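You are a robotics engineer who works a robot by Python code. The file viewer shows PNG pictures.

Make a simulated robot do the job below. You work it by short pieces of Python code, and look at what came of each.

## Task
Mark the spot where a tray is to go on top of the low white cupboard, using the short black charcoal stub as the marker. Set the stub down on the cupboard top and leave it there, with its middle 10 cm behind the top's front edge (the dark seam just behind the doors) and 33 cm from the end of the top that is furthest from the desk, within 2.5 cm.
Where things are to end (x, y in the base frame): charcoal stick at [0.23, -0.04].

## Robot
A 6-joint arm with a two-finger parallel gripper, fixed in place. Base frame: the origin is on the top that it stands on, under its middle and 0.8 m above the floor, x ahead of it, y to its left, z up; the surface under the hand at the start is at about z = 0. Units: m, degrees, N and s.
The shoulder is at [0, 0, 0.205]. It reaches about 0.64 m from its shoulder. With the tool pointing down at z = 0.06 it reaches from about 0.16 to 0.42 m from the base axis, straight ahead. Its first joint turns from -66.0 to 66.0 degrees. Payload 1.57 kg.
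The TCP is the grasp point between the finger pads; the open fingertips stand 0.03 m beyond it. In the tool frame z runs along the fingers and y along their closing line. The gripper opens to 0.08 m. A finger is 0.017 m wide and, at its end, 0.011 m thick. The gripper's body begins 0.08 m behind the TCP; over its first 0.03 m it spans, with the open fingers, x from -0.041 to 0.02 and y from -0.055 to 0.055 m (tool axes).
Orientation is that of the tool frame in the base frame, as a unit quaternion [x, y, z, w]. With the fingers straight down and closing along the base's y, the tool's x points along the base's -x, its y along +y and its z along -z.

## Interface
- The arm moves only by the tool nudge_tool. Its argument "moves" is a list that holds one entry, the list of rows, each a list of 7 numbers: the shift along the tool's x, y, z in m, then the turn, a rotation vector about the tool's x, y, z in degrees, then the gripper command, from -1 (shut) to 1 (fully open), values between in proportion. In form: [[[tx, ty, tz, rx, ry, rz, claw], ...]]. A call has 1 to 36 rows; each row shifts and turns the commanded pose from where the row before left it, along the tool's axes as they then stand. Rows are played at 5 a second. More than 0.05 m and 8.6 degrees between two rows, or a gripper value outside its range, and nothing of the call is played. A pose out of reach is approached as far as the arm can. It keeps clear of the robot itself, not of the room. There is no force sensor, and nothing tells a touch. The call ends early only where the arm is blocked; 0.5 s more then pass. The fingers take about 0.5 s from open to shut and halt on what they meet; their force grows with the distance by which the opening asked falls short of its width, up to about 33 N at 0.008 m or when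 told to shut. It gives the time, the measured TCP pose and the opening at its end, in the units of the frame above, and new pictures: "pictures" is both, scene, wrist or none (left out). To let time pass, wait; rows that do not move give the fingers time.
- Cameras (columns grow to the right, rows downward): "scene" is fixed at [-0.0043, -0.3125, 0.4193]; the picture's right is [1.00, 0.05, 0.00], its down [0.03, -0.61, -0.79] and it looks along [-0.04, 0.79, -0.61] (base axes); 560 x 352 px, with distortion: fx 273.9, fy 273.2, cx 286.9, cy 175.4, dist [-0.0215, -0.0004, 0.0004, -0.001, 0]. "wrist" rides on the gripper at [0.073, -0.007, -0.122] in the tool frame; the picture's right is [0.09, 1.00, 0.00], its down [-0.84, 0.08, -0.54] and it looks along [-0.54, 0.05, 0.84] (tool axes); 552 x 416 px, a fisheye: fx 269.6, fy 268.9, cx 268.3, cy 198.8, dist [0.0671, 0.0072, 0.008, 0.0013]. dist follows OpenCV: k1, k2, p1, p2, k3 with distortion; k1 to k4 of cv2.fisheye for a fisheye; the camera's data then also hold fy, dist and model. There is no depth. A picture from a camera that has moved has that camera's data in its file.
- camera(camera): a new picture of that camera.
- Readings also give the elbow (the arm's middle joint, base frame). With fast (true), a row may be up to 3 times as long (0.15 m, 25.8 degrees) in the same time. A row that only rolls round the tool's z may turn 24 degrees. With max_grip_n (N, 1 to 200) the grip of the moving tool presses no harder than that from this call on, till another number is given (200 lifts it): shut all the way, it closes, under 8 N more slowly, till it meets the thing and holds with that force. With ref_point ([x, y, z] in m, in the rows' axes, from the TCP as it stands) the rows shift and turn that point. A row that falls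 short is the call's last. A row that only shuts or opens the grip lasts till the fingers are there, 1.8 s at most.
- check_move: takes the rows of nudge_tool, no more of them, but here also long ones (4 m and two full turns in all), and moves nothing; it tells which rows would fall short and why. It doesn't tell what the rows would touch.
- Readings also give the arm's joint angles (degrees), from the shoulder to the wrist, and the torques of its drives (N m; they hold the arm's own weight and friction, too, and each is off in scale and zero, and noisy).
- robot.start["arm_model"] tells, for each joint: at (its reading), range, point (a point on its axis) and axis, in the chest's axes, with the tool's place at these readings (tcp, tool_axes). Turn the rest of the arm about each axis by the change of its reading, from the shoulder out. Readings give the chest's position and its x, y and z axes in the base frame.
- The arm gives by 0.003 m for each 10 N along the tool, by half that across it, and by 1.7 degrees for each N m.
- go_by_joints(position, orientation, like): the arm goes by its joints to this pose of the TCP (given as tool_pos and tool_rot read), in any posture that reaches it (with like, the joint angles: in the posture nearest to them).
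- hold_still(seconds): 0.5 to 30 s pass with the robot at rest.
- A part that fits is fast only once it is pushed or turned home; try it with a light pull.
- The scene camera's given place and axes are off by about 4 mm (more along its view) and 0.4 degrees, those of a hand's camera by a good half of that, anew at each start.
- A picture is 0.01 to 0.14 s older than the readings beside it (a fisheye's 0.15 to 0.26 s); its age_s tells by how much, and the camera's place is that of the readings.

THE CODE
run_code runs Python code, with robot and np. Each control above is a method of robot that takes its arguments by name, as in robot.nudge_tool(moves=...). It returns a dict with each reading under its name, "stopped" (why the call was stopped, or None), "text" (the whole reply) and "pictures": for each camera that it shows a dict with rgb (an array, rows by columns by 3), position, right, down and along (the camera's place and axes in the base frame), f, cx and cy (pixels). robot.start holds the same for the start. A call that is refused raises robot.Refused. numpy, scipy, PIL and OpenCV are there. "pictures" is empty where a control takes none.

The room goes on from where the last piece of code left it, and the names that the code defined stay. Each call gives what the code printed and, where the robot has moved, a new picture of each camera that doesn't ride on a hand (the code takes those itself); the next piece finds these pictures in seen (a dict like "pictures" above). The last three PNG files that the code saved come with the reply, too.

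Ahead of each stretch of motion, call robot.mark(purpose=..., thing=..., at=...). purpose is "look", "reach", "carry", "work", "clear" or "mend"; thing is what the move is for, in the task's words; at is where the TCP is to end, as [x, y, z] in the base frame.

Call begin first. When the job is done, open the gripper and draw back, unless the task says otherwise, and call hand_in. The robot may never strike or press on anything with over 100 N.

Request:
begin()

```text
The code runs in /workdir/runs/start0.
time: 0.0
tool_pos: [0.1554, 0.1677, 0.2496]
tool_rot: [-0.001, 1.0, 0.002, 0.0]
finger_gap: 0.0799
joint angles: [-57.1, 2.6, 0.0, 84.5, 0.1, 92.8, 57.1]
joint torques: [0.27, -3.61, 0.41, -2.21, -0.43, 0.04, -0.02]
elbow: [0.018, 0.0268, 0.4306]
chest position: [0.0005, -0.0003, 0.2039]
chest axes: [[1.0, 0.0, 0.0], [0.0, 1.0, 0.0], [0.0, 0.0, 1.0]]
at 0 s; pictures: scene
```

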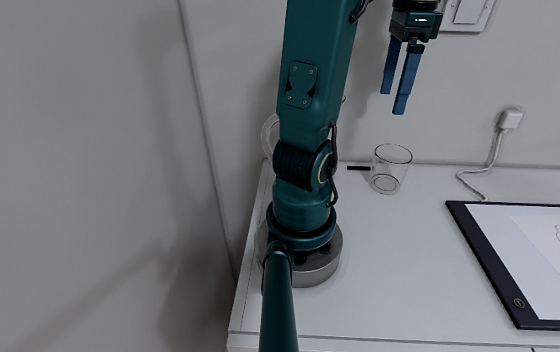

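```python
from PIL import Image
import json
print({k:v for k,v in robot.start.items() if k not in('pictures',)})
def save(p,name,s=2):
    im=Image.fromarray(p['rgb']); im=im.resize((im.width*s,im.height*s),Image.LANCZOS); im.save(name)
r=robot.camera(camera='wrist'); w0=r['pictures']['wrist']
r=robot.camera(camera='scene'); s0=r['pictures']['scene']
save(w0,'w0.png');save(s0,'s0.png',3)
print({k:v for k,v in w0.items() if k!='rgb'})
print({k:v for k,v in s0.items() if k!='rgb'})
```

```text
{'stopped': None, 'text': 'time: 0.0\ntool_pos: [0.1554, 0.1677, 0.2496]\ntool_rot: [-0.001, 1.0, 0.002, 0.0]\nfinger_gap: 0.0799\njoint angles: [-57.1, 2.6, 0.0, 84.5, 0.1, 92.8, 57.1]\njoint torques: [0.27, -3.61, 0.41, -2.21, -0.43, 0.04, -0.02]\nelbow: [0.018, 0.0268, 0.4306]\nchest position: [0.0005, -0.0003, 0.2039]\nchest axes: [[1.0, 0.0, 0.0], [0.0, 1.0, 0.0], [0.0, 0.0, 1.0]]', 'time': 0.0, 'tool_pos': [0.1554, 0.1677, 0.2496], 'tool_rot': [-0.001, 1.0, 0.002, 0.0], 'finger_gap': 0.0799, 'joint angles': [-57.1, 2.6, 0.0, 84.5, 0.1, 92.8, 57.1], 'joint torques': [0.27, -3.61, 0.41, -2.21, -0.43, 0.04, -0.02], 'elbow': [0.018, 0.0268, 0.4306], 'chest position': [0.0005, -0.0003, 0.2039], 'chest axes': [[1.0, 0.0, 0.0], [0.0, 1.0, 0.0], [0.0, 0.0, 1.0]], 'arm_model': {'at': [-57.12, 2.57, 0.0, 84.49, 0.11, 92.79, 57.06], 'range': [[-64.0, 64.0], [-84.0, 118.0], [0.0, 0.0], [2.0, 147.0], [-164.0, 164.0], [-115.0, 115.0], [-172.0, 172.0]], 'point': [[0.0, 0.0, -0.105], [0.0, 0.0, 0.0], [0.0017, 0.0026, 0.068], [0.0183, 0.0282, 0.2255], [0.0511, 0.0791, 0.2521], [0.1563, 0.1673, 0.2588], [0.1563, 0.1675, 0.1998]], 'axis': [[0.0, 0.0, -1.0], [-0.8398, 0.5429, 0.0], [0.0, 0.0, 0.0], [-0.8398, 0.5429, 0.0], [0.5422, 0.8387, 0.0511], [-0.8399, 0.5428, 0.002], [-0.0003, 0.0031, -1.0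]], 'slides': [False, False, False, False, False, False, False], 'tcp': [0.1562, 0.168, 0.0448], 'tool_axes': [[-1.0, -0.0012, 0.0003], [-0.0012, 1.0, 0.0031], [-0.0003, 0.0031, -1.0]]}}
{'position': array([0.0842, 0.1613, 0.3726]), 'right': array([-0.093 ,  0.9956,  0.003 ]), 'down': array([0.8362, 0.0764, 0.5431]), 'along': array([ 0.5405,  0.053 , -0.8397]), 'f': 269.6, 'cx': 268.3, 'cy': 198.8, 'fy': 268.9, 'dist': array([0.0671, 0.0072, 0.008 , 0.0013]), 'model': 'fisheye', 'age_s': 0.242}
{'position': array([-0.0043, -0.3125,  0.4193]), 'right': array([0.9988, 0.0491, 0.    ]), 'down': array([ 0.0299, -0.6083, -0.7932]), 'along': array([-0.039 ,  0.7922, -0.609 ]), 'f': 273.9, 'cx': 286.9, 'cy': 175.4, 'fy': 273.2, 'dist': array([-0.0215, -0.0004,  0.0004, -0.001 ,  0.    ]), 'model': 'radial', 'age_s': 0.019}
at 0 s; pictures: w0.png, s0.png
```

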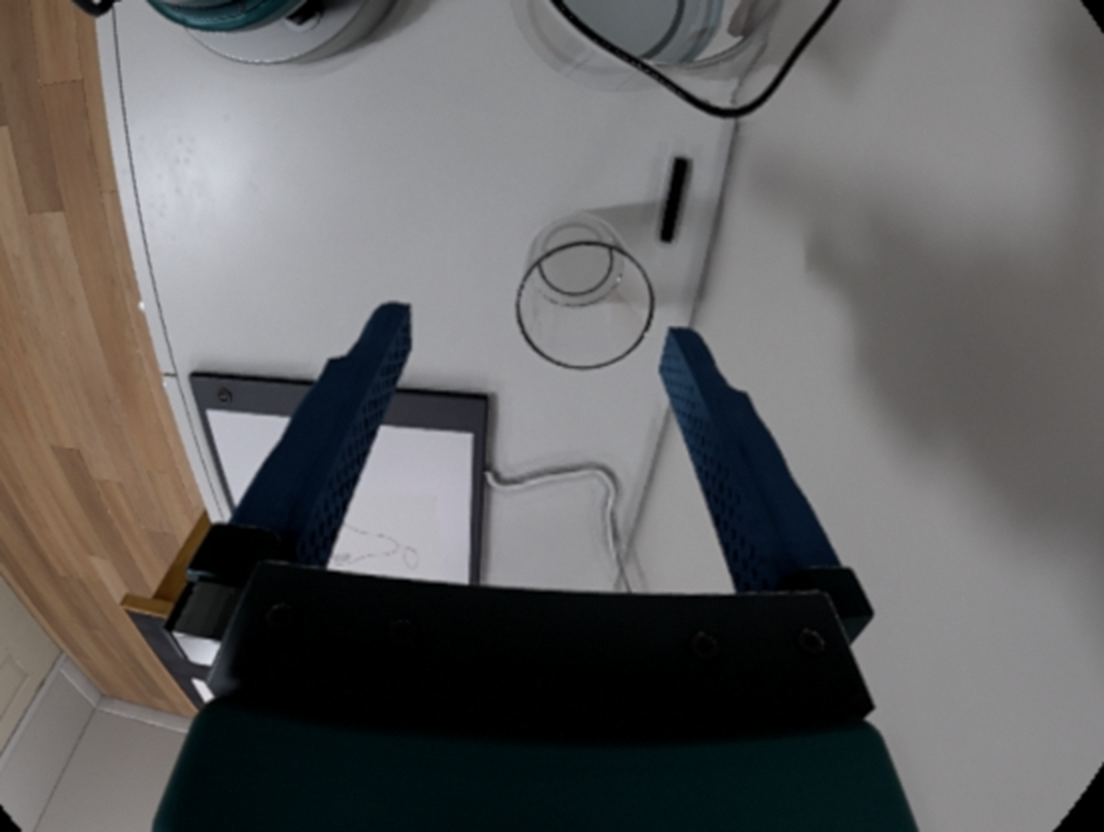

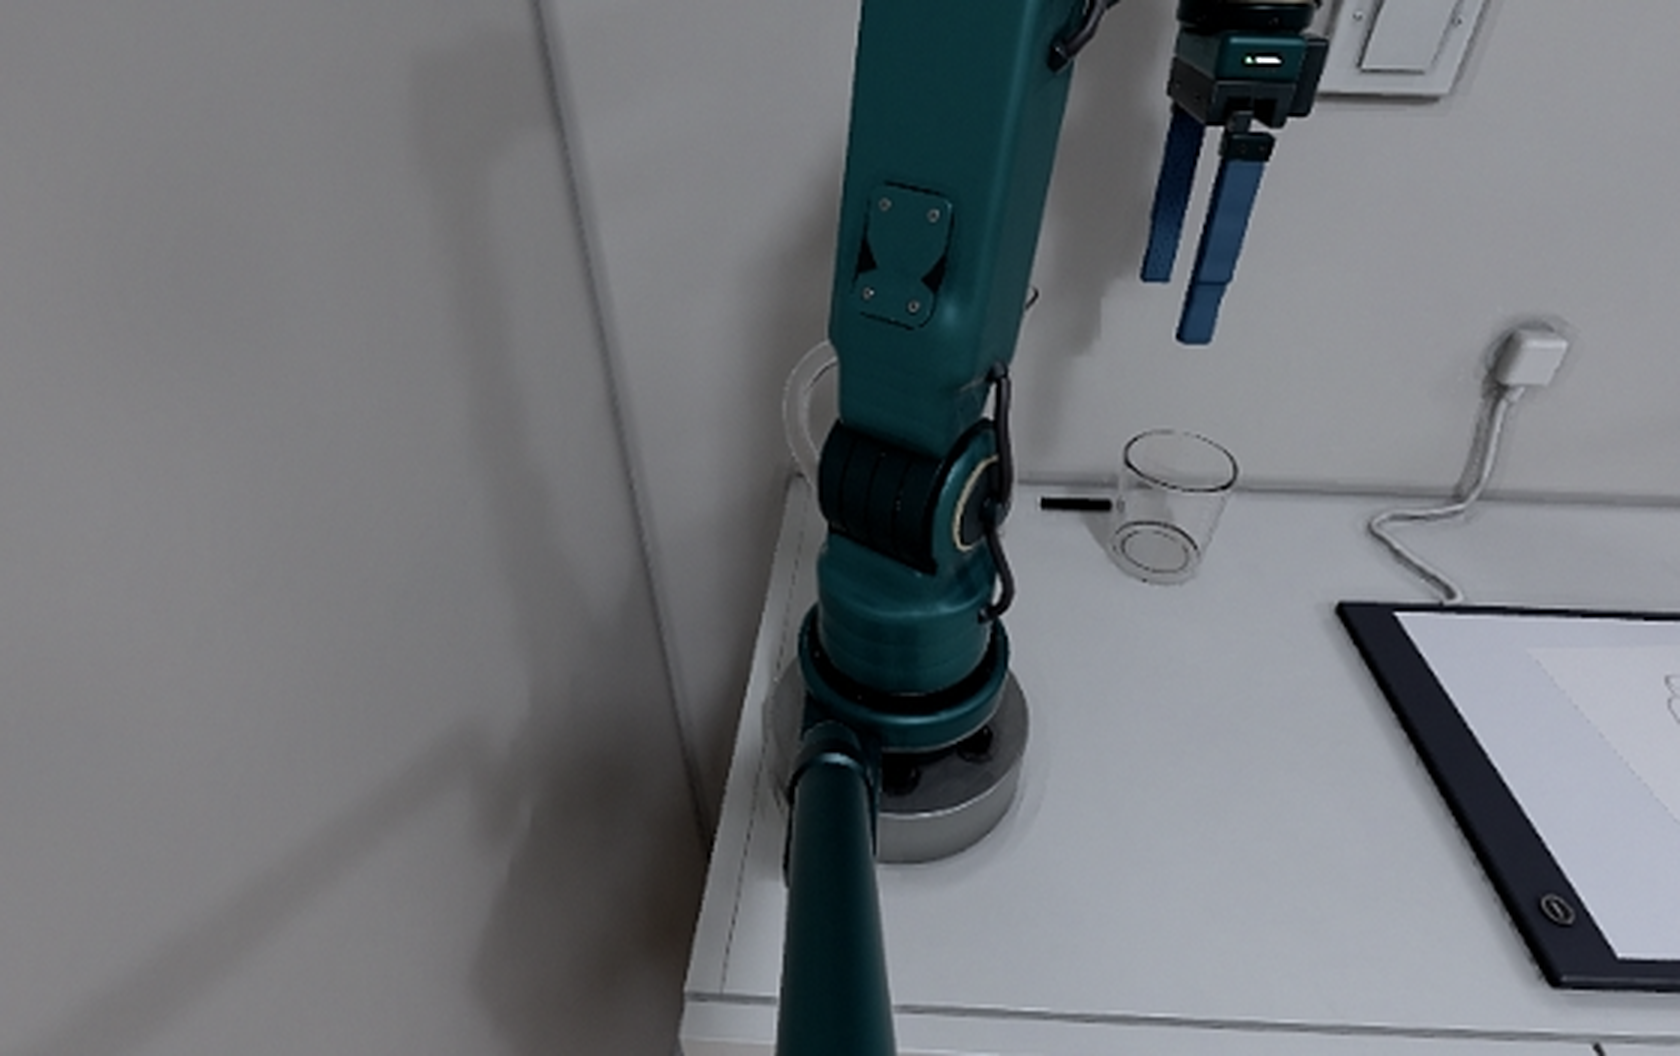

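```python
import cv2
def K(p): return np.array([[p['f'],0,p['cx']],[0,p['fy'],p['cy']],[0,0,1.]])
def ray(p,u,v):
    pt=np.array([[[u,v]]],float)
    if p['model']=='fisheye': n=cv2.fisheye.undistortPoints(pt,K(p),np.array(p['dist'],float))[0,0]
    else: n=cv2.undistortPoints(pt,K(p),np.array(p['dist'],float))[0,0]
    d=n[0]*p['right']+n[1]*p['down']+p['along']; return d/np.linalg.norm(d)
def onz(p,u,v,z=0):
    d=ray(p,u,v); return p['position']+d*(z-p['position'][2])/d[2]
def proj(p,X):
    X=np.atleast_2d(X)-p['position']; c=np.stack([X@p['right'],X@p['down'],X@p['along']],1)
    if p['model']=='fisheye': return cv2.fisheye.projectPoints(c[None],np.zeros(3),np.zeros(3),K(p),np.array(p['dist'],float))[0][0]
    return cv2.projectPoints(c,np.zeros(3),np.zeros(3),K(p),np.array(p['dist'],float))[0][:,0]
def tri(a,uv,b,uv2):
    A=np.zeros((3,3));B=np.zeros(3)
    for p,q in((a,uv),(b,uv2)):
        d=ray(p,*q);M=np.eye(3)-np.outer(d,d);A+=M;B+=M@p['position']
    X=np.linalg.solve(A,B);return X,proj(a,X)-uv,proj(b,X)-uv2
def crop(p,box,name,s=8,g=1):
    im=Image.fromarray((255*(p['rgb']/255.)**g).astype('uint8')).crop(box); im.resize((im.width*s,im.height*s),Image.BICUBIC).save(name)
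np.set_printoptions(precision=4,suppress=True)
S=lambda u,v:((u+.5)/3-.5,(v+.5)/3-.5)
W=lambda u,v:((u+.5)/2-.5,(v+.5)/2-.5)
print('stub',tri(s0,S(1042,503),w0,W(682,158)),tri(s0,S(1111,505),w0,W(666,241)))
for n,q in dict(seamL=(686,993),seam2=(900,1003),seam3=(1600,1034),leftback=(790,480),leftfront=(686,990),sideseam=(722,990),wall=(1300,495),wall2=(1660,505),padc=(1338,603),padf=(1553,985),glassb=(1155,550),door=(1598,1046)).items(): print(n,onz(s0,*S(*q)))
for n,q in dict(seam1=(116,30),seam2=(140,230),seam3=(175,373),wall=(735,130),wall2=(690,330),wall3=(640,520),padc=(488,396),padf=(191,374),glassb=(576,258)).items(): print(n,onz(w0,*W(*q)))
crop(w0,(230,0,400,200),'a.png',6,.8);crop(s0,(320,125,430,205),'b.png',10,.8)
```

```text
stub (array([0.1211, 0.2617, 0.0098]), array([[-0.1113, -0.0109]]), array([[-0.071 ,  0.1674]])) (array([0.1796, 0.2614, 0.01  ]), array([[-0.0809,  0.0012]]), array([[-0.0452,  0.107 ]]))
seamL [-0.0976 -0.1415  0.    ]
seam2 [ 0.0057 -0.1409  0.    ]
seam3 [ 0.3367 -0.1429 -0.    ]
leftback [-0.0995  0.3001  0.    ]
leftfront [-0.0979 -0.1401  0.    ]
sideseam [-0.0805 -0.1392  0.    ]
wall [0.3564 0.2994 0.    ]
wall2 [0.6784 0.3009 0.    ]
padc [0.3323 0.1568 0.    ]
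padf [ 0.3274 -0.1206  0.    ]
glassb [0.2081 0.2143 0.    ]
door [ 0.3324 -0.1482  0.    ]
seam1 [ 0.042  -0.1403 -0.    ]
seam2 [ 0.194  -0.1442  0.    ]
seam3 [ 0.3269 -0.143   0.    ]
wall [0.0967 0.2977 0.    ]
wall2 [0.25   0.2977 0.    ]
wall3 [ 0.4585  0.2999 -0.    ]
padc [0.3257 0.1444 0.    ]
padf [ 0.3266 -0.1254 -0.    ]
glassb [0.2022 0.2014 0.    ]
at 0 s; pictures: a.png, b.png
```

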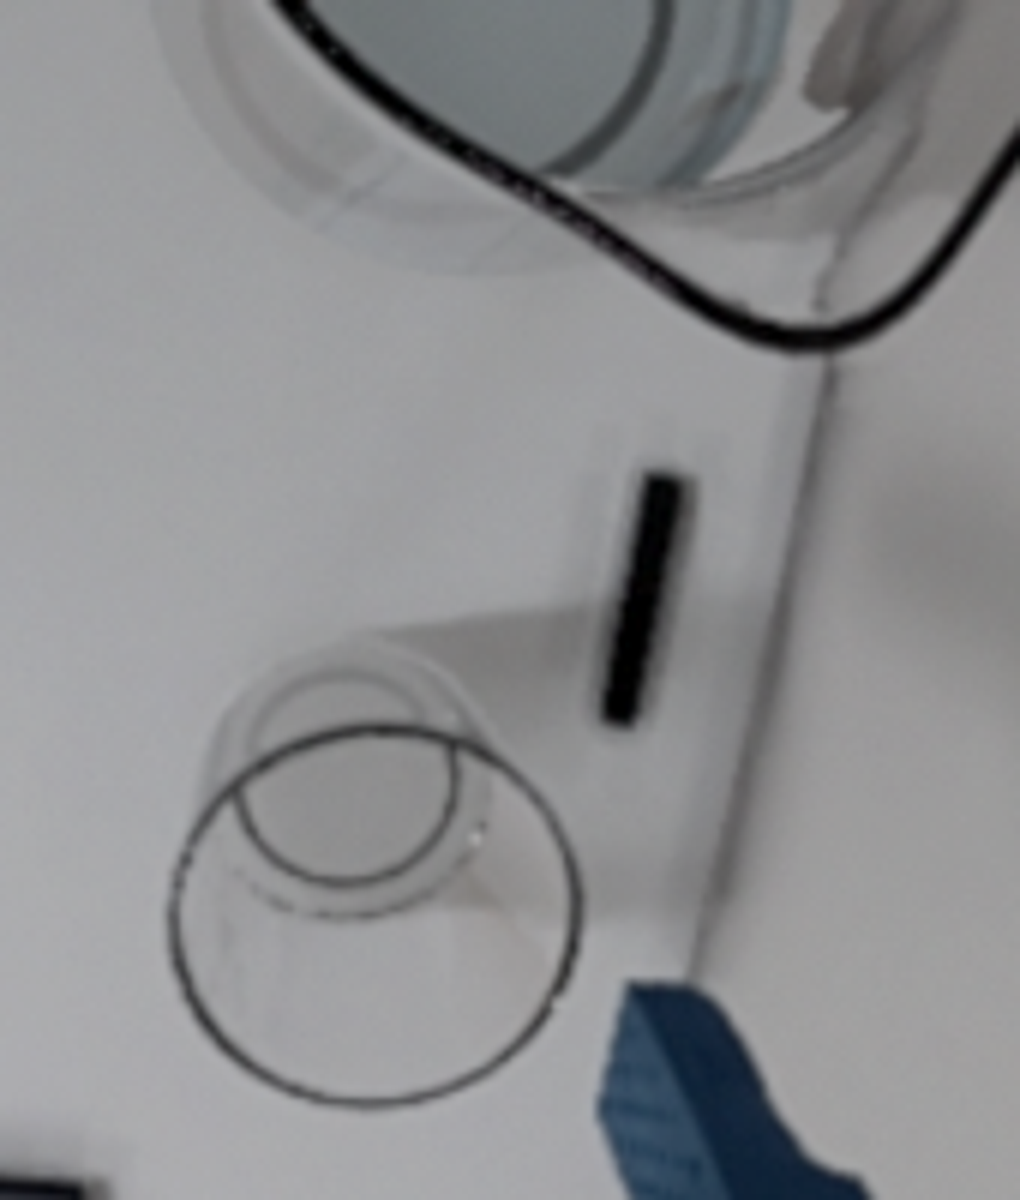

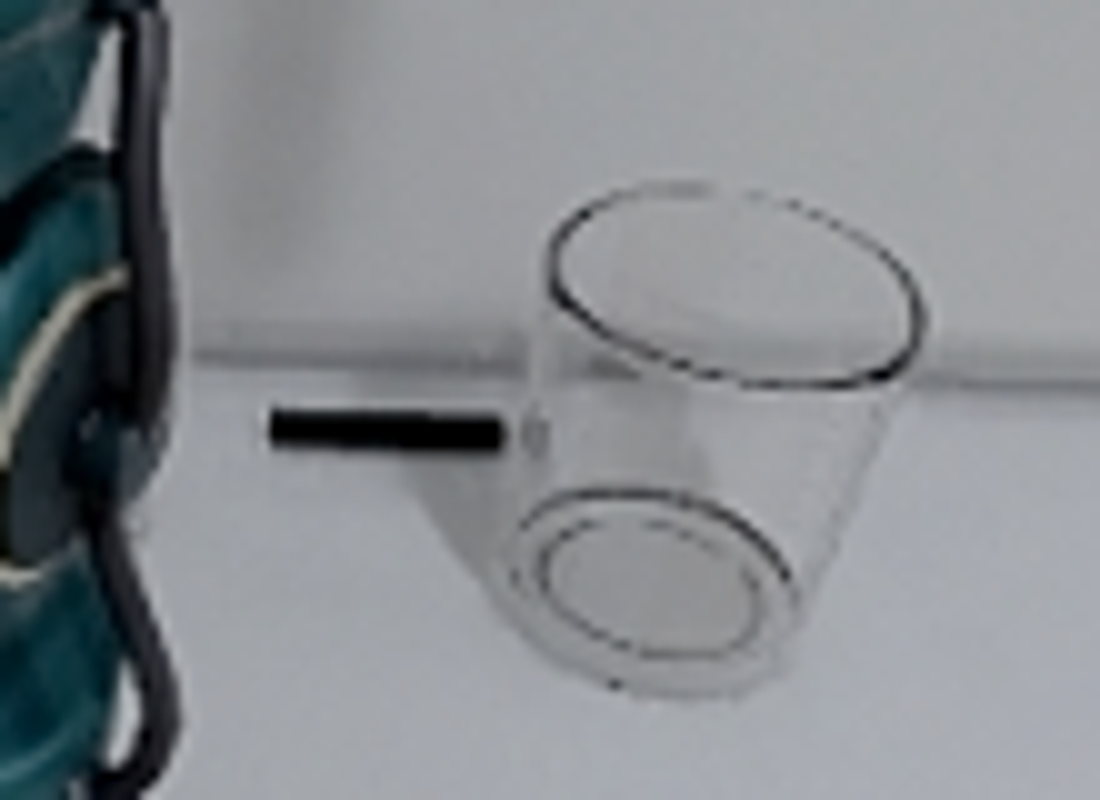

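```python
from scipy.spatial.transform import Rotation as R
from scipy.optimize import least_squares
R0=R.from_quat(robot.start['tool_rot']);P0=np.array(robot.start['tool_pos'])
def intool(p,u,v,ax,val,Rr=R0,Pp=P0):
    d=Rr.inv().apply(ray(p,u,v));o=Rr.inv().apply(p['position']-Pp);return o+d*(val-o[ax])/d[ax]
for n,q in dict(plL=(265,563),plR=(830,594),carL=(190,575),carR=(855,570)).items(): print(n,intool(w0,*W(*q),2,-0.08),intool(w0,*W(*q),0,0.02))
for n,q in dict(plL2=(205,705),plR2=(873,712),gL=(155,825),gR=(918,828),gR1=(878,728)).items(): print(n,intool(w0,*W(*q),0,0.02))
for n,q in dict(tipL=(410,305),tipLo=(388,304),tipR=(668,329),tipRo=(693,329)).items(): print(n,intool(w0,*W(*q),2,0.03))
# glass rim
A=lambda u,v:(230+(u+.5)/6-.5,(v+.5)/6-.5); B=lambda u,v:(320+(u+.5)/10-.5,125+(v+.5)/10-.5)
wr=[A(*q) for q in[(172,915),(380,728),(578,910),(370,1105),(235,795),(500,765),(520,1045),(225,1045)]]
sr=[B(*q) for q in[(550,265),(690,186),(922,320),(800,386),(640,358),(860,232),(600,205)]]
def f(x):
    return [np.hypot(*(onz(p,*q,x[2])[:2]-x[:2]))-x[3] for p,L in((w0,wr),(s0,sr)) for q in L]
o=least_squares(f,[.2,.2,.09,.04]);print('glass',o.x,o.fun)
print('spout',tri(s0,S(1037,295),w0,W(735,113)))
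for z in (.12,.15,.18,.2): print(z,[onz(w0,*W(*q),z)[:2] for q in [(555,2),(640,65),(735,113),(790,65),(835,2)]])
crop(s0,(370,0,510,130),'a.png',8,.6);crop(w0,(60,130,460,416),'b.png',3,.5);crop(s0,(240,70,370,190),'c.png',8,.7)
```

```text
plL [ 0.0139 -0.0372 -0.08  ] [ 0.02   -0.0339 -0.0846]
plR [ 0.0135  0.0423 -0.08  ] [ 0.02    0.0369 -0.0849]
carL [ 0.008  -0.0511 -0.08  ] [ 0.02   -0.0425 -0.0882]
carR [ 0.0188  0.0439 -0.08  ] [ 0.02    0.0428 -0.0809]
plL2 [ 0.02   -0.0336 -0.1034]
plR2 [ 0.02    0.0358 -0.1017]
gL [ 0.02   -0.0339 -0.1156]
gR [ 0.02    0.0358 -0.1148]
gR1 [ 0.02    0.0356 -0.1036]
tipL [ 0.0035 -0.0393  0.03  ]
tipLo [ 0.0033 -0.0464  0.03  ]
tipR [0.0026 0.0421 0.03  ]
tipRo [0.0036 0.0503 0.03  ]
glass [0.2013 0.2001 0.0965 0.0388] [-0.0006  0.0004 -0.0011 -0.0015 -0.0013 -0.0001 -0.0014 -0.0017 -0.0003
  0.002   0.0009  0.001   0.0021  0.0025 -0.0009]
spout (array([0.0856, 0.2195, 0.2103]), array([[-0.445 , -0.0788]]), array([[-0.5824,  1.3437]]))
0.12 [array([0.0489, 0.1663]), array([0.0712, 0.2056]), array([0.085 , 0.2522]), array([0.0581, 0.274 ]), array([0.0248, 0.2899])]
0.15 [array([0.0531, 0.1657]), array([0.0728, 0.2003]), array([0.0849, 0.2414]), array([0.0612, 0.2606]), array([0.0319, 0.2746])]
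0.18 [array([0.0573, 0.1651]), array([0.0743, 0.1951]), array([0.0848, 0.2306]), array([0.0643, 0.2472]), array([0.0389, 0.2593])]
0.2 [array([0.0601, 0.1647]), array([0.0753, 0.1916]), array([0.0848, 0.2234]), array([0.0664, 0.2383]), array([0.0436, 0.2491])]
at 0 s; pictures: a.png, b.png, c.png
```

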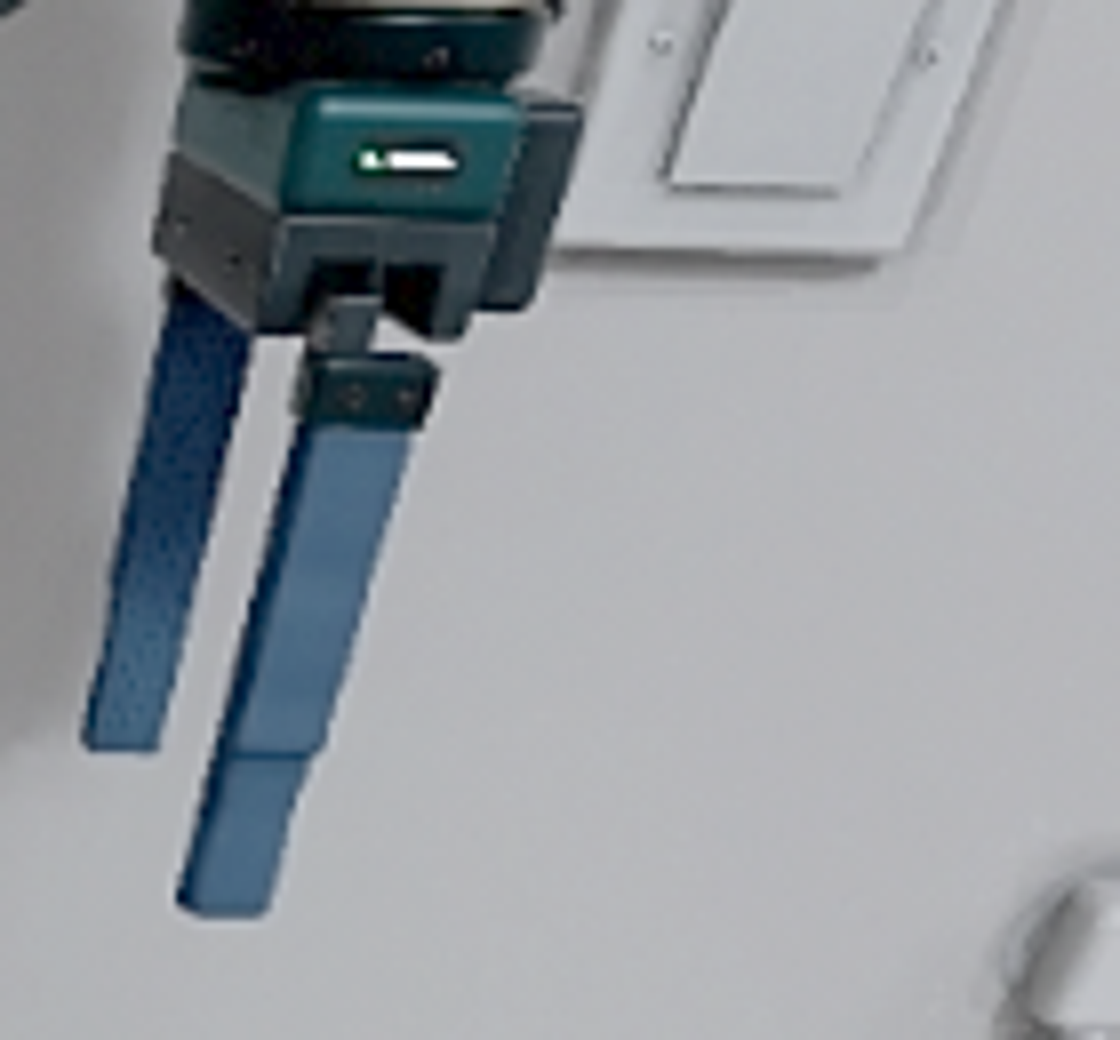

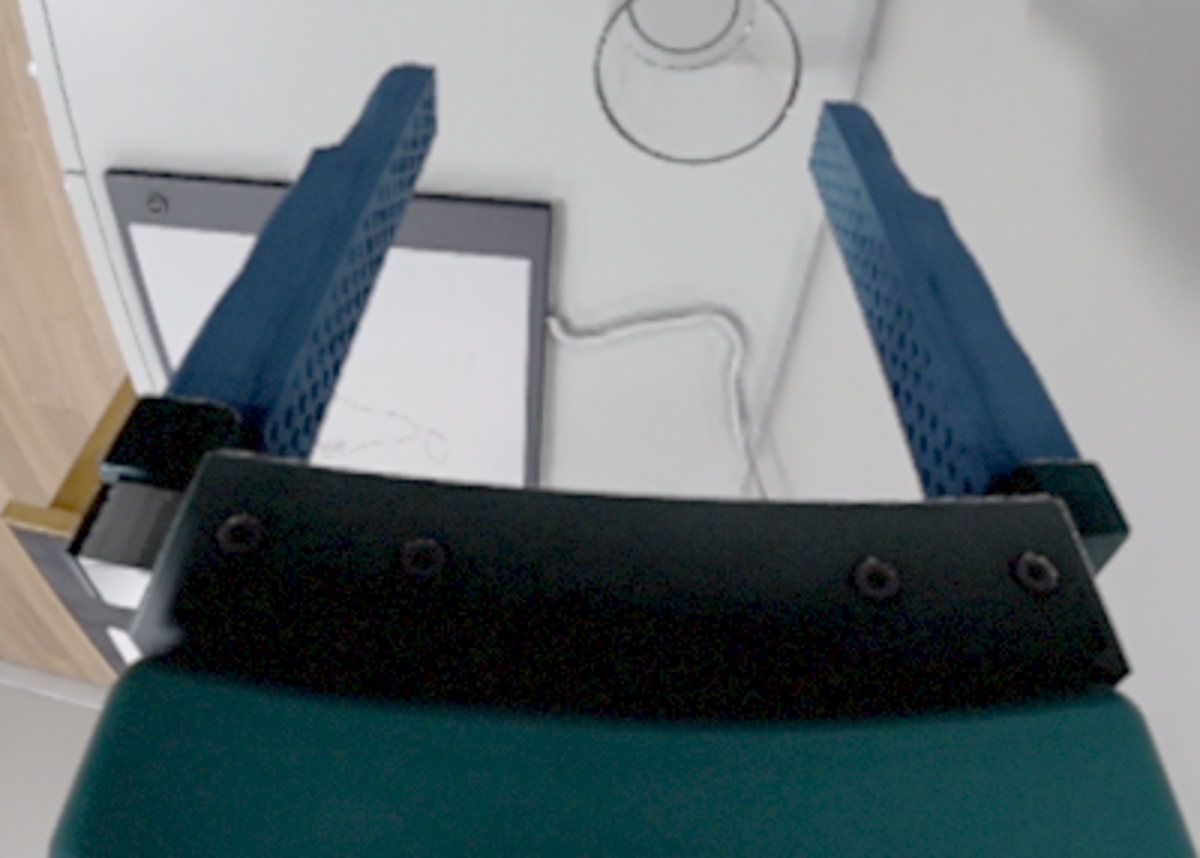

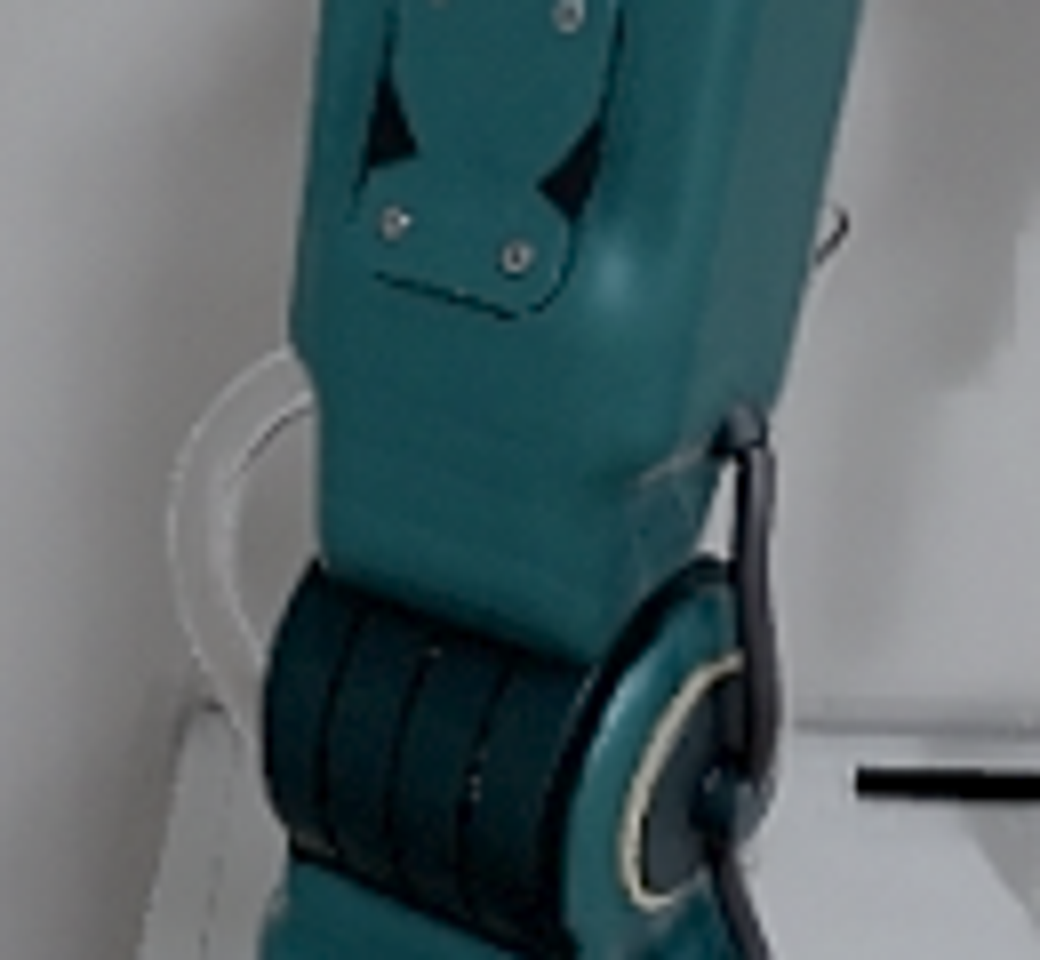

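```python
am=robot.start['arm_model'];CH=np.array([0,0,0.2048])
JI=[0,1,3,4,5,6]
q0=np.array(am['at'])[JI];PT=np.array(am['point'])[JI]+CH;AX=np.array(am['axis'])[JI];AX/=np.linalg.norm(AX,axis=1)[:,None]
RG=np.array(am['range'])[JI];T0=np.array(am['tcp'])+CH;RT0=R.from_matrix(np.array(am['tool_axes']).T).as_matrix()
def fk(q):
    Rm=np.eye(3);t=np.zeros(3);L=[]
    for i in range(6):
        r=R.from_rotvec(AX[i]*np.radians(q[i]-q0[i])).as_matrix()
        t=t+Rm@(PT[i]-r@PT[i]);Rm=Rm@r;L.append((Rm,t))
    return Rm@T0+t,Rm@RT0,L
def ik(p,Rm,qi):
    def f(q):
        a,b,_=fk(q);return np.r_[(a-p)*10,R.from_matrix(b@Rm.T).as_rotvec()]
    o=least_squares(f,qi,method='lm');return o.x,np.abs(o.fun).max()
# stub width by integrated darkness
def lin(p): return (p['rgb'].astype(float).mean(2)/255)**2.2
for v in (86,92,98,106,114): print(v,w0['rgb'][v,326:350].mean(1).round().astype(int))
for u in (350,355,360,366): print(u,s0['rgb'][161:175,u].mean(1).round().astype(int))
print(onz(w0,*A(665,472),.007),onz(w0,*A(618,727),.007),onz(w0,*A(625,600),.007),onz(w0,*A(662,600),.007))
print(proj(s0,w0['position']))
crop(s0,(330,0,450,60),'a.png',9,.6);crop(w0,(315,68,365,130),'b.png',16,.6)
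```

```text
86 [133 133 132 131 132 137 137 124 110  80  41   8   2   2   0   3  19  48
  64  82 111 129 135 135]
92 [133 133 130 132 132 129 116 104  74  32   2   1   1   1   7  30  54  70
  89 107 123 131 132 134]
98 [126 122 123 125 118 103  86  64  25   1   2   1   2   9  35  60  75  91
 110 118 120 123 124 125]
106 [ 97 100  98  87  69  54  22   0   0   0   0   4  29  55  68  82 103 110
 111 111 113 114 115 115]
114 [115 109  92  79  55  22   1   1   1   1  18  49  75  92 106 120 124 123
 120 121 120 120 117 115]
350 [ 97 129 129 136 138  24   0   0  32 108 135 144 143 141]
355 [ 90 109 117 123 127  23   0   0  10  92 134 139 141 142]
360 [ 85  96 106 111 125  25   0   0   0  61 109 118 121 132]
366 [ 88  95 112 116 128  59   0   0   0  48  97 110 111 109]
[0.1205 0.262  0.007 ] [0.1809 0.2622 0.007 ] [0.1508 0.2581 0.007 ] [0.1496 0.2667 0.007 ]
[[362.319    7.7323]]
at 0 s; pictures: a.png, b.png
```

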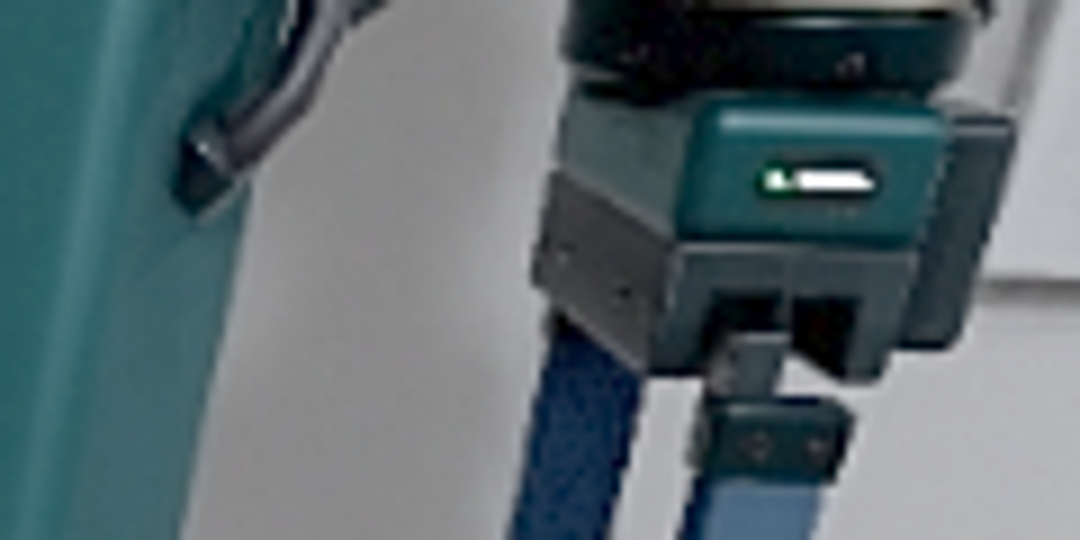

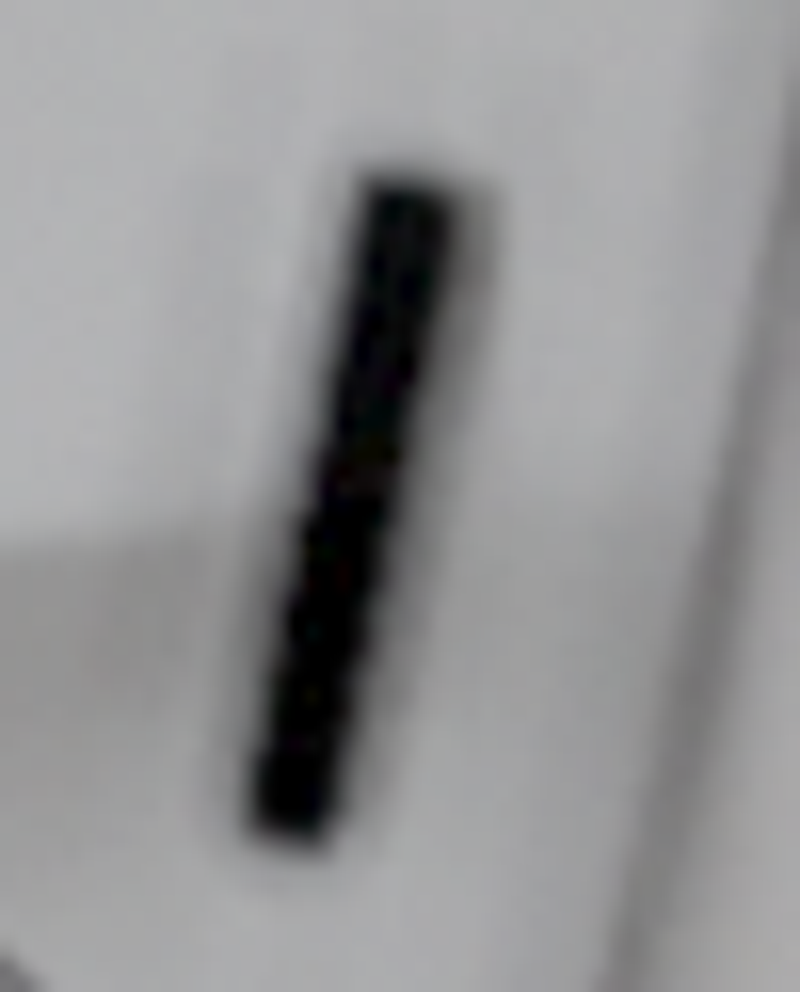

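```python
def box(x,y,z,n=5):
    g=np.stack(np.meshgrid(np.linspace(*x,n),np.linspace(*y,n),np.linspace(*z,n)),-1).reshape(-1,3);return g
def cyl(a,b,r,n=7,m=16):
    a=np.array(a,float);b=np.array(b,float);d=(b-a)/np.linalg.norm(b-a);u=np.cross(d,[.3,.5,.81]);u/=np.linalg.norm(u);v=np.cross(d,u)
    return np.array([a+(b-a)*s+r*(np.cos(t)*u+np.sin(t)*v) for s in np.linspace(0,1,n) for t in np.linspace(0,2*np.pi,m,endpoint=False)])
def toolparts(g):
    h=g/2
    return dict(fing=np.r_[box((-.0085,.0085),(h,h+.011),(0,.03),3),box((-.0085,.0085),(-h-.011,-h),(0,.03),3),box((-.011,.011),(-h-.016,h+.016),(-.083,0),6)],
      body=np.r_[box((-.02,.02),(-.038,.038),(-.125,-.082),7),box((-.041,-.02),(-.027,.027),(-.125,-.082),5)],
      cam=np.r_[box((.053,.095),(-.028,.014),(-.155,-.11)),box((.02,.055),(-.02,.01),(-.15,-.125),3)],
      wrist=cyl((0,0,-.125),(0,0,-.245),.032))
WC=PT[4];A5=AX[4];J45=WC+A5*0.0404
FORE=np.r_[cyl(PT[3],J45,.034,12),cyl(J45-A5*.02,J45+A5*.028,.036,4)]
GL=np.array([.2013,.2001]);WALL=.298
def sd_glass(X):
    r=np.linalg.norm(X[:,:2]-GL,axis=1)-(0.033+0.007*np.clip(X[:,2]/.097,0,1));h=X[:,2]-.098
    return np.where((r<0)&(h<0),np.maximum(r,h),np.hypot(np.maximum(r,0),np.maximum(h,0)))
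def sd_jug(X):
    r=np.linalg.norm(X[:,:2]-[.005,.215],axis=1)-.068;h=X[:,2]-.21
    a=np.where((r<0)&(h<0),np.maximum(r,h),np.hypot(np.maximum(r,0),np.maximum(h,0)))
    return np.minimum(a,np.linalg.norm(X-[.07,.2195,.198],axis=1)-.02)
def clear(p,Rm,q,g):
    out={};parts={k:p+v@Rm.T for k,v in toolparts(g).items()}
    L=fk(q)[2];parts['fore']=FORE@L[3][0].T+L[3][1]
    for k,X in parts.items():
        out[k+'_w']=WALL-X[:,1].max();out[k+'_g']=sd_glass(X).min();out[k+'_j']=sd_jug(X).min()
    return out,parts['fing'][:,2].min()
def ori(psi,al,be,flip=True):
    Rd=np.diag([1.,-1,-1]) if flip else np.diag([-1.,1,-1])
    return R.from_euler('z',psi,degrees=True).as_matrix()@R.from_euler('x',be,degrees=True).as_matrix()@R.from_euler('y',al,degrees=True).as_matrix()@Rd
res=[]
for flip in (True,False):
 for gx in (.132,.14,.15):
  for psi in (-20,-10,0,10):
   for al in (0,4,8,12,16,20):
    for be in (3,6,9,12):
        Rm=ori(psi,al,be,flip);p=np.array([gx,.262,.004])-Rm[:,2]*.03
        q,e=ik(p,Rm,[-60,20,95,0,60,-120 if flip else 60])
        if e>1e-4 or abs(q[0])>63.5: continue
        c,zt=clear(p,Rm,q,.024);k=sorted(c,key=c.get)[:4]
        res.append((c[k[0]],flip,gx,psi,al,be,q.round(0),{i:round(c[i],3) for i in k},round(zt,4)))
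res.sort(key=lambda r:-r[0])
for r in res[:25]:print(r)
print()
for r in [r for r in res if r[3]==0][:12]:print(r)
print([r for r in res if not r[1]][:2])
```

```text
'fing_g': np.float64(0.016)}, np.float64(-0.0013))
(np.float64(0.007192141563659715), True, 0.132, -10, 8, 9, array([ -62.,   31.,  110.,   19.,   34., -123.]), {'fore_w': np.float64(0.007), 'body_g': np.float64(0.008), 'fing_w': np.float64(0.012), 'fing_g': np.float64(0.015)}, np.float64(-0.0008))
(np.float64(0.006795403458384419), True, 0.14, -10, 8, 9, array([ -61.,   32.,  108.,   18.,   35., -125.]), {'fore_w': np.float64(0.007), 'body_g': np.float64(0.007), 'fing_g': np.float64(0.008), 'fing_w': np.float64(0.012)}, np.float64(-0.0008))
(np.float64(0.006399018106349871), True, 0.132, -20, 12, 12, array([ -59.,   30.,  113.,   28.,   31., -127.]), {'body_g': np.float64(0.006), 'fing_w': np.float64(0.012), 'fing_g': np.float64(0.015), 'cam_g': np.float64(0.018)}, np.float64(-0.0025))
(np.float64(0.0062418619747942996), True, 0.132, -10, 8, 12, array([ -61.,   30.,  113.,   23.,   30., -129.]), {'body_g': np.float64(0.006), 'fing_w': np.float64(0.013), 'fing_g': np.float64(0.015), 'fore_w': np.float64(0.018)}, np.float64(-0.0019))
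(np.float64(0.006222886500425225), True, 0.132, 0, 4, 12, array([ -63.,   29.,  114.,   19.,   29., -133.]), {'body_g': np.float64(0.006), 'fing_w': np.float64(0.013), 'fing_g': np.float64(0.014), 'fore_w': np.float64(0.015)}, np.float64(-0.0014))
(np.float64(0.006020380022429606), True, 0.132, 10, 4, 12, array([ -62.,   31.,  111.,   20.,   33., -145.]), {'body_g': np.float64(0.006), 'fing_g': np.float64(0.008), 'fore_w': np.float64(0.01), 'fing_w': np.float64(0.012)}, np.float64(-0.0014))
(np.float64(0.006020380022429606), True, 0.14, 0, 4, 12, array([ -62.,   30.,  112.,   19.,   30., -134.]), {'body_g': np.float64(0.006), 'fing_g': np.float64(0.006), 'fing_w': np.float64(0.013), 'fore_w': np.float64(0.014)}, np.float64(-0.0014))
(np.float64(0.0054335249656963305), True, 0.15, -20, 8, 9, array([ -60.,   32.,  109.,   18.,   33., -115.]), {'fing_g': np.float64(0.005), 'body_g': np.float64(0.007), 'fore_w': np.float64(0.011), 'fing_w': np.float64(0.012)}, np.float64(-0.0008))
(np.float64(0.004817351927270744), True, 0.15, -10, 4, 9, array([ -62.,   31.,  110.,   12.,   32., -118.]), {'fing_g': np.float64(0.005), 'fore_w': np.float64(0.007), 'body_g': np.float64(0.009), 'fing_w': np.float64(0.012)}, np.float64(-0.0002))
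(np.float64(0.0042360186173100375), True, 0.15, -10, 4, 12, array([ -61.,   30.,  113.,   17.,   28., -123.]), {'fing_g': np.float64(0.004), 'body_g': np.float64(0.006), 'fing_w': np.float64(0.012), 'fore_w': np.float64(0.017)}, np.float64(-0.0014))
(np.float64(0.004228666028064654), True, 0.14, 0, 4, 9, array([ -63.,   31.,  110.,   14.,   33., -128.]), {'fore_w': np.float64(0.004), 'fing_g': np.float64(0.008), 'body_g': np.float64(0.009), 'fing_w': np.float64(0.013)}, np.float64(-0.0002))
(np.float64(0.004152209100688212), True, 0.132, -10, 12, 9, array([ -59.,   33.,  106.,   23.,   39., -130.]), {'body_g': np.float64(0.004), 'fore_w': np.float64(0.007), 'fing_g': np.float64(0.009), 'fing_w': np.float64(0.012)}, np.float64(-0.0013))
(np.float64(0.004152209100688198), True, 0.14, -20, 12, 9, array([ -58.,   32.,  108.,   24.,   36., -122.]), {'body_g': np.float64(0.004), 'fing_g': np.float64(0.009), 'fing_w': np.float64(0.012), 'fore_w': np.float64(0.014)}, np.float64(-0.0013))
(np.float64(0.003863092631670728), True, 0.132, 0, 8, 12, array([ -60.,   32.,  109.,   23.,   35., -139.]), {'body_g': np.float64(0.004), 'fing_g': np.float64(0.008), 'fore_w': np.float64(0.012), 'fing_w': np.float64(0.013)}, np.float64(-0.0019))
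(np.float64(0.003863092631670728), True, 0.14, -10, 8, 12, array([ -60.,   31.,  111.,   23.,   32., -130.]), {'body_g': np.float64(0.004), 'fing_g': np.float64(0.007), 'fing_w': np.float64(0.013), 'fore_w': np.float64(0.017)}, np.float64(-0.0019))
(np.float64(0.0038630926316707143), True, 0.15, -20, 8, 12, array([ -59.,   30.,  112.,   21.,   29., -120.]), {'body_g': np.float64(0.004), 'fing_g': np.float64(0.006), 'fing_w': np.float64(0.012), 'fore_w': np.float64(0.021)}, np.float64(-0.0019))
(np.float64(0.0036169007094244837), True, 0.132, -20, 16, 6, array([ -57.,   35.,  103.,   25.,   43., -123.]), {'body_g': np.float64(0.004), 'fore_w': np.float64(0.007), 'fing_g': np.float64(0.009), 'fing_w': np.float64(0.012)}, np.float64(-0.0007))
(np.float64(0.0035074031866150768), True, 0.132, -20, 12, 6, array([ -60.,   33.,  106.,   21.,   39., -117.]), {'fore_w': np.float64(0.004), 'body_g': np.float64(0.009), 'fing_w': np.float64(0.011), 'body_w': np.float64(0.013)}, np.float64(-0.0002))

(np.float64(0.006222886500425225), True, 0.132, 0, 4, 12, array([ -63.,   29.,  114.,   19.,   29., -133.]), {'body_g': np.float64(0.006), 'fing_w': np.float64(0.013), 'fing_g': np.float64(0.014), 'fore_w': np.float64(0.015)}, np.float64(-0.0014))
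(np.float64(0.006020380022429606), True, 0.14, 0, 4, 12, array([ -62.,   30.,  112.,   19.,   30., -134.]), {'body_g': np.float64(0.006), 'fing_g': np.float64(0.006), 'fing_w': np.float64(0.013), 'fore_w': np.float64(0.014)}, np.float64(-0.0014))
(np.float64(0.004228666028064654), True, 0.14, 0, 4, 9, array([ -63.,   31.,  110.,   14.,   33., -128.]), {'fore_w': np.float64(0.004), 'fing_g': np.float64(0.008), 'body_g': np.float64(0.009), 'fing_w': np.float64(0.013)}, np.float64(-0.0002))
(np.float64(0.003863092631670728), True, 0.132, 0, 8, 12, array([ -60.,   32.,  109.,   23.,   35., -139.]), {'body_g': np.float64(0.004), 'fing_g': np.float64(0.008), 'fore_w': np.float64(0.012), 'fing_w': np.float64(0.013)}, np.float64(-0.0019))
(np.float64(0.003145541299400381), True, 0.15, 0, 0, 12, array([ -63.,   29.,  115.,   13.,   25., -127.]), {'fing_g': np.float64(0.003), 'body_g': np.float64(0.008), 'fore_j': np.float64(0.013), 'fing_w': np.float64(0.014)}, np.float64(-0.0008))
(np.float64(0.0018721832800234206), True, 0.132, 0, 8, 9, array([ -61.,   33.,  107.,   19.,   38., -134.]), {'fore_w': np.float64(0.002), 'body_g': np.float64(0.007), 'fing_g': np.float64(0.009), 'fing_w': np.float64(0.013)}, np.float64(-0.0008))
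(np.float64(0.0013125546418635836), True, 0.14, 0, 8, 9, array([ -60.,   34.,  105.,   18.,   39., -135.]), {'fore_w': np.float64(0.001), 'fing_g': np.float64(0.002), 'body_g': np.float64(0.007), 'fing_w': np.float64(0.013)}, np.float64(-0.0008))
(np.float64(0.001190534946152788), True, 0.132, 0, 12, 12, array([ -57.,   34.,  105.,   26.,   41., -144.]), {'body_g': np.float64(0.001), 'fing_g': np.float64(0.002), 'fore_w': np.float64(0.01), 'fing_w': np.float64(0.013)}, np.float64(-0.0025))
(np.float64(0.00041086395143249965), True, 0.14, 0, 8, 12, array([ -58.,   32.,  108.,   23.,   36., -140.]), {'fing_g': np.float64(0.0), 'body_g': np.float64(0.004), 'fore_w': np.float64(0.012), 'fing_w': np.float64(0.013)}, np.float64(-0.0019))
(np.float64(-0.0008465633594578192), True, 0.132, 0, 12, 9, array([ -58.,   35.,  102.,   22.,   43., -139.]), {'fore_w': np.float64(-0.001), 'fing_g': np.float64(0.004), 'body_g': np.float64(0.004), 'fing_w': np.float64(0.013)}, np.float64(-0.0013))
(np.float64(-0.0010111001336161399), True, 0.15, 0, 4, 9, array([ -61.,   33.,  107.,   14.,   35., -130.]), {'fing_g': np.float64(-0.001), 'fore_w': np.float64(0.003), 'body_g': np.float64(0.009), 'fing_w': np.float64(0.013)}, np.float64(-0.0002))
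(np.float64(-0.0026490222895742543), True, 0.132, 0, 16, 9, array([ -56.,   38.,   97.,   24.,   49., -143.]), {'fore_w': np.float64(-0.003), 'fing_g': np.float64(-0.001), 'body_g': np.float64(0.001), 'fing_w': np.float64(0.012)}, np.float64(-0.0019))
[(np.float64(-0.0004978724739969041), False, 0.15, -20, 8, 6, array([-60.,  34., 105.,  15.,  38.,  69.]), {'cam_j': np.float64(-0.0), 'fore_w': np.float64(0.0), 'fing_g': np.float64(0.005), 'body_g': np.float64(0.008)}, np.float64(0.0004)), (np.float64(-0.000976738742027916), False, 0.15, -20, 12, 6, array([-57.,  35., 102.,  20.,  41.,  61.]), {'fing_g': np.float64(-0.001), 'cam_j': np.float64(-0.0), 'fore_w': np.float64(0.003), 'body_g': np.float64(0.004)}, np.float64(-0.0002))]
at 0 s; pictures: none, as the robot has not moved
```

```python
from scipy.optimize import minimize
from scipy.spatial.transform import Slerp
def grasp(gx,psi,al,be,gy=.262,zt=.004):
    Rm=ori(psi,al,be);return np.array([gx,gy,zt])-Rm[:,2]*.03,Rm
def rep(p,Rm,g=.024,qi=[-60,20,95,0,60,-120],n=6):
    q,e=ik(p,Rm,qi);c,zt=clear(p,Rm,q,g);k=sorted(c,key=c.get)[:n]
    return q,'q=%s e=%.0e '%(q.round(0),e)+' '.join('%s=%.1f'%(i,c[i]*1e3) for i in k)+' ztip=%.1f'%(zt*1e3)
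for a in [(.135,-15,7,9),(.135,-20,7,8),(.135,-20,6,9),(.135,-25,7,7),(.137,-25,6,8),(.14,-30,7,7),(.14,-30,5,8),(.137,-15,5,10)]:
    print(a,rep(*grasp(*a))[1])
cmd=[P0.copy(),R0.as_matrix()]
def rows_for(poses):
    p,Rm=cmd;rows=[]
    for p2,R2,g in poses:
        rows.append([*(Rm.T@(p2-p)),*np.degrees(R.from_matrix(Rm.T@R2).as_rotvec()),float(np.clip(g/.04-1,-1,1))]);p,Rm=p2,R2
    return [[float(x) for x in r] for r in rows]
def play(poses,**k):
    r=robot.nudge_tool(moves=[rows_for(poses)],**k);cmd[0],cmd[1]=poses[-1][0].copy(),poses[-1][1].copy()
    print(r['text']);print('err mm',(np.array(r['tool_pos'])-cmd[0])*1e3,'deg',np.degrees(R.from_matrix(R.from_quat(r['tool_rot']).as_matrix()@cmd[1].T).as_rotvec()));return r
sm=lambda s:(lambda t:t*t*(3-2*t))(np.clip(s,0,1))
GA=(.136,-20,7,8.5);pg,Rg=grasp(*GA)
pre=pg+[.002,-.014,.095]
N=24;path=[]
prof=np.cumsum(np.r_[.45,.8,np.ones(N-4),.8,.45]);prof/=prof[-1]
for i,s in enumerate(prof):
    t=sm((s-.3)/.7)
    Rm=R.from_euler('z',(GA[1]+180)*s,degrees=True).as_matrix()
    tilt=R.from_matrix(Rg@ori(GA[1],0,0).T).as_rotvec()*sm((s-.2)/.7)
    Rm=R.from_rotvec(tilt).as_matrix()@Rm@np.diag([-1.,1,-1])
    p=P0+(pre-P0)*np.array([t,sm((s-.25)/.7),sm((s-.45)/.55)])
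    path.append((p,Rm,.08+(.024-.08)*sm(s/.4)))
q=q0
for p,Rm,g in path:
    q,t=rep(p,Rm,g,q,3);print(p,t)
rw=np.array(rows_for(path));print(np.linalg.norm(rw[:,3:6],axis=1).max(),np.linalg.norm(rw[:,:3],axis=1).max())
print(robot.check_move(moves=[rows_for(path+[(pg,Rg,.024)])])['text'])
```

```text
(0.135, -15, 7, 9) q=[ -63.   31.  111.   17.   32. -116.] e=2e-15 fore_w=9.2 body_g=11.0 fing_w=12.0 body_w=15.3 fing_g=17.7 fore_j=21.3 ztip=-0.6
(0.135, -20, 7, 8) q=[ -64.   31.  112.   15.   32. -109.] e=2e-15 fore_w=7.7 fing_w=11.5 body_w=13.4 body_g=14.4 fore_j=19.4 fing_g=21.2 ztip=-0.2
(0.135, -20, 6, 9) q=[ -65.   30.  114.   14.   29. -108.] e=8e-16 fore_w=11.0 fing_w=11.9 body_w=14.6 fore_j=14.7 body_g=15.8 body_j=20.6 ztip=-0.5
(0.135, -25, 7, 7) q=[ -65.   31.  112.   14.   32. -102.] e=2e-15 fore_w=6.2 fing_w=11.2 body_w=11.7 body_g=17.5 fore_j=18.2 body_j=22.7 ztip=0.2
(0.137, -25, 6, 8) q=[ -65.   30.  113.   12.   29. -101.] e=2e-15 fore_w=9.1 fing_w=11.5 body_w=12.8 fore_j=14.4 body_g=17.7 body_j=21.9 ztip=-0.1
(0.14, -30, 7, 7) q=[-64.  31. 112.  13.  31. -97.] e=1e-15 fore_w=7.4 body_w=11.5 fing_w=11.6 body_g=16.3 fore_j=18.1 fing_g=21.7 ztip=0.2
(0.14, -30, 5, 8) q=[-66.  30. 114.   9.  28. -92.] e=2e-15 fore_w=10.0 fore_j=10.4 body_w=11.2 fing_w=11.5 body_g=19.5 wrist_j=20.5 ztip=0.1
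(0.137, -15, 5, 10) q=[ -64.   29.  114.   14.   28. -113.] e=1e-15 fing_w=12.1 fore_w=12.6 body_g=12.7 fore_j=14.5 body_w=16.2 fing_g=19.1 ztip=-0.7
[0.1554 0.1677 0.2496] q=[-57.   2.  85.  -0.  93.  54.] e=4e-15 fing_j=57.2 fore_w=63.5 fing_w=74.0 ztip=219.6
[0.1554 0.1677 0.2496] q=[-57.   2.  85.  -0.  93.  48.] e=6e-16 fing_j=52.8 fore_w=63.5 fing_w=74.7 ztip=219.6
[0.1554 0.1677 0.2496] q=[-57.   2.  85.  -0.  93.  41.] e=2e-15 fing_j=48.5 fore_w=63.5 fing_w=77.6 ztip=219.6
[0.1554 0.1677 0.2496] q=[-57.   2.  85.  -0.  93.  34.] e=1e-15 fing_j=46.5 fore_w=63.5 fing_w=82.1 ztip=219.6
[0.1554 0.1677 0.2496] q=[-57.   2.  85.  -0.  93.  27.] e=8e-16 fing_j=46.8 fore_w=63.5 body_w=86.3 ztip=219.6
[0.1554 0.1677 0.2496] q=[-57.   2.  85.   0.  93.  20.] e=2e-15 fing_j=49.1 fore_w=63.7 body_w=84.1 ztip=219.6
[0.1554 0.168  0.2496] q=[-57.   2.  85.   0.  93.  13.] e=3e-16 fing_j=52.5 fore_w=64.3 body_w=82.5 ztip=219.4
[0.1554 0.1699 0.2496] q=[-57.   3.  84.   1.  92.   5.] e=1e-15 fing_j=55.0 fore_w=64.2 body_w=80.4 ztip=219.2
[0.155  0.1732 0.2496] q=[-57.   3.  84.   1.  92.  -2.] e=8e-16 fing_j=55.8 fore_w=63.4 body_w=77.8 ztip=219.0
[0.1544 0.1778 0.2496] q=[-57.   3.  83.   2.  92.  -9.] e=1e-15 fing_j=53.7 fore_w=61.9 body_w=75.0 ztip=218.7
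[0.1534 0.1833 0.2496] q=[-57.   4.  83.   3.  92. -16.] e=3e-16 fing_j=50.2 fore_w=59.9 body_w=72.2 ztip=218.4
[0.1523 0.1895 0.2468] q=[-58.   4.  83.   3.  90. -22.] e=3e-15 fing_j=45.6 fore_w=57.4 body_w=69.4 ztip=215.5
[0.1511 0.1963 0.2401] q=[-58.   5.  84.   4.  88. -29.] e=8e-16 fing_j=40.2 fore_w=54.4 body_w=66.9 ztip=208.7
[0.1497 0.2034 0.2303] q=[-59.   5.  87.   5.  84. -36.] e=8e-16 fing_j=35.5 fore_w=51.0 body_w=60.4 ztip=198.9
[0.1482 0.2105 0.2182] q=[-59.   5.  90.   6.  80. -43.] e=2e-15 fing_j=33.3 fore_w=47.3 body_w=52.2 ztip=186.9
[0.1467 0.2174 0.2045] q=[-60.   6.  93.   7.  76. -51.] e=3e-16 fing_j=27.4 fore_w=43.6 body_w=44.7 ztip=173.5
[0.1453 0.224  0.1899] q=[-60.   7.  96.   7.  71. -58.] e=1e-15 fing_j=25.9 body_w=38.2 fore_w=40.0 ztip=158.6
[0.1439 0.2299 0.1754] q=[-61.   9.  98.   8.  67. -65.] e=8e-16 fing_j=25.8 body_w=33.0 fore_w=36.6 ztip=143.5
[0.1427 0.2349 0.1615] q=[-61.  10. 101.   9.  63. -73.] e=2e-15 fing_j=26.4 body_w=29.2 fore_w=33.5 ztip=129.1
[0.1416 0.2389 0.1491] q=[-61.  11. 103.   9.  59. -80.] e=8e-16 body_w=26.9 body_j=27.7 fing_j=27.8 ztip=116.2
[0.1408 0.2415 0.139 ] q=[-62.  13. 104.  10.  56. -88.] e=8e-16 body_j=17.9 body_w=26.3 fing_w=27.7 ztip=105.7
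[0.1402 0.2426 0.1319] q=[-62.  13. 105.  10.  54. -95.] e=6e-16 body_j=11.7 fing_w=26.0 fore_w=26.9 ztip=98.3
[0.14   0.2426 0.1289] q=[ -62.   14.  106.   10.   54. -101.] e=1e-15 body_j=10.0 fing_w=25.8 fore_w=26.7 ztip=95.1
[0.1399 0.2426 0.1284] q=[ -62.   14.  106.   10.   53. -104.] e=2e-15 body_j=10.2 fing_w=25.8 fore_w=26.7 ztip=94.6
7.235903577114267 0.016001588321415638
every row is in reach
at 0 s; pictures: scene
```

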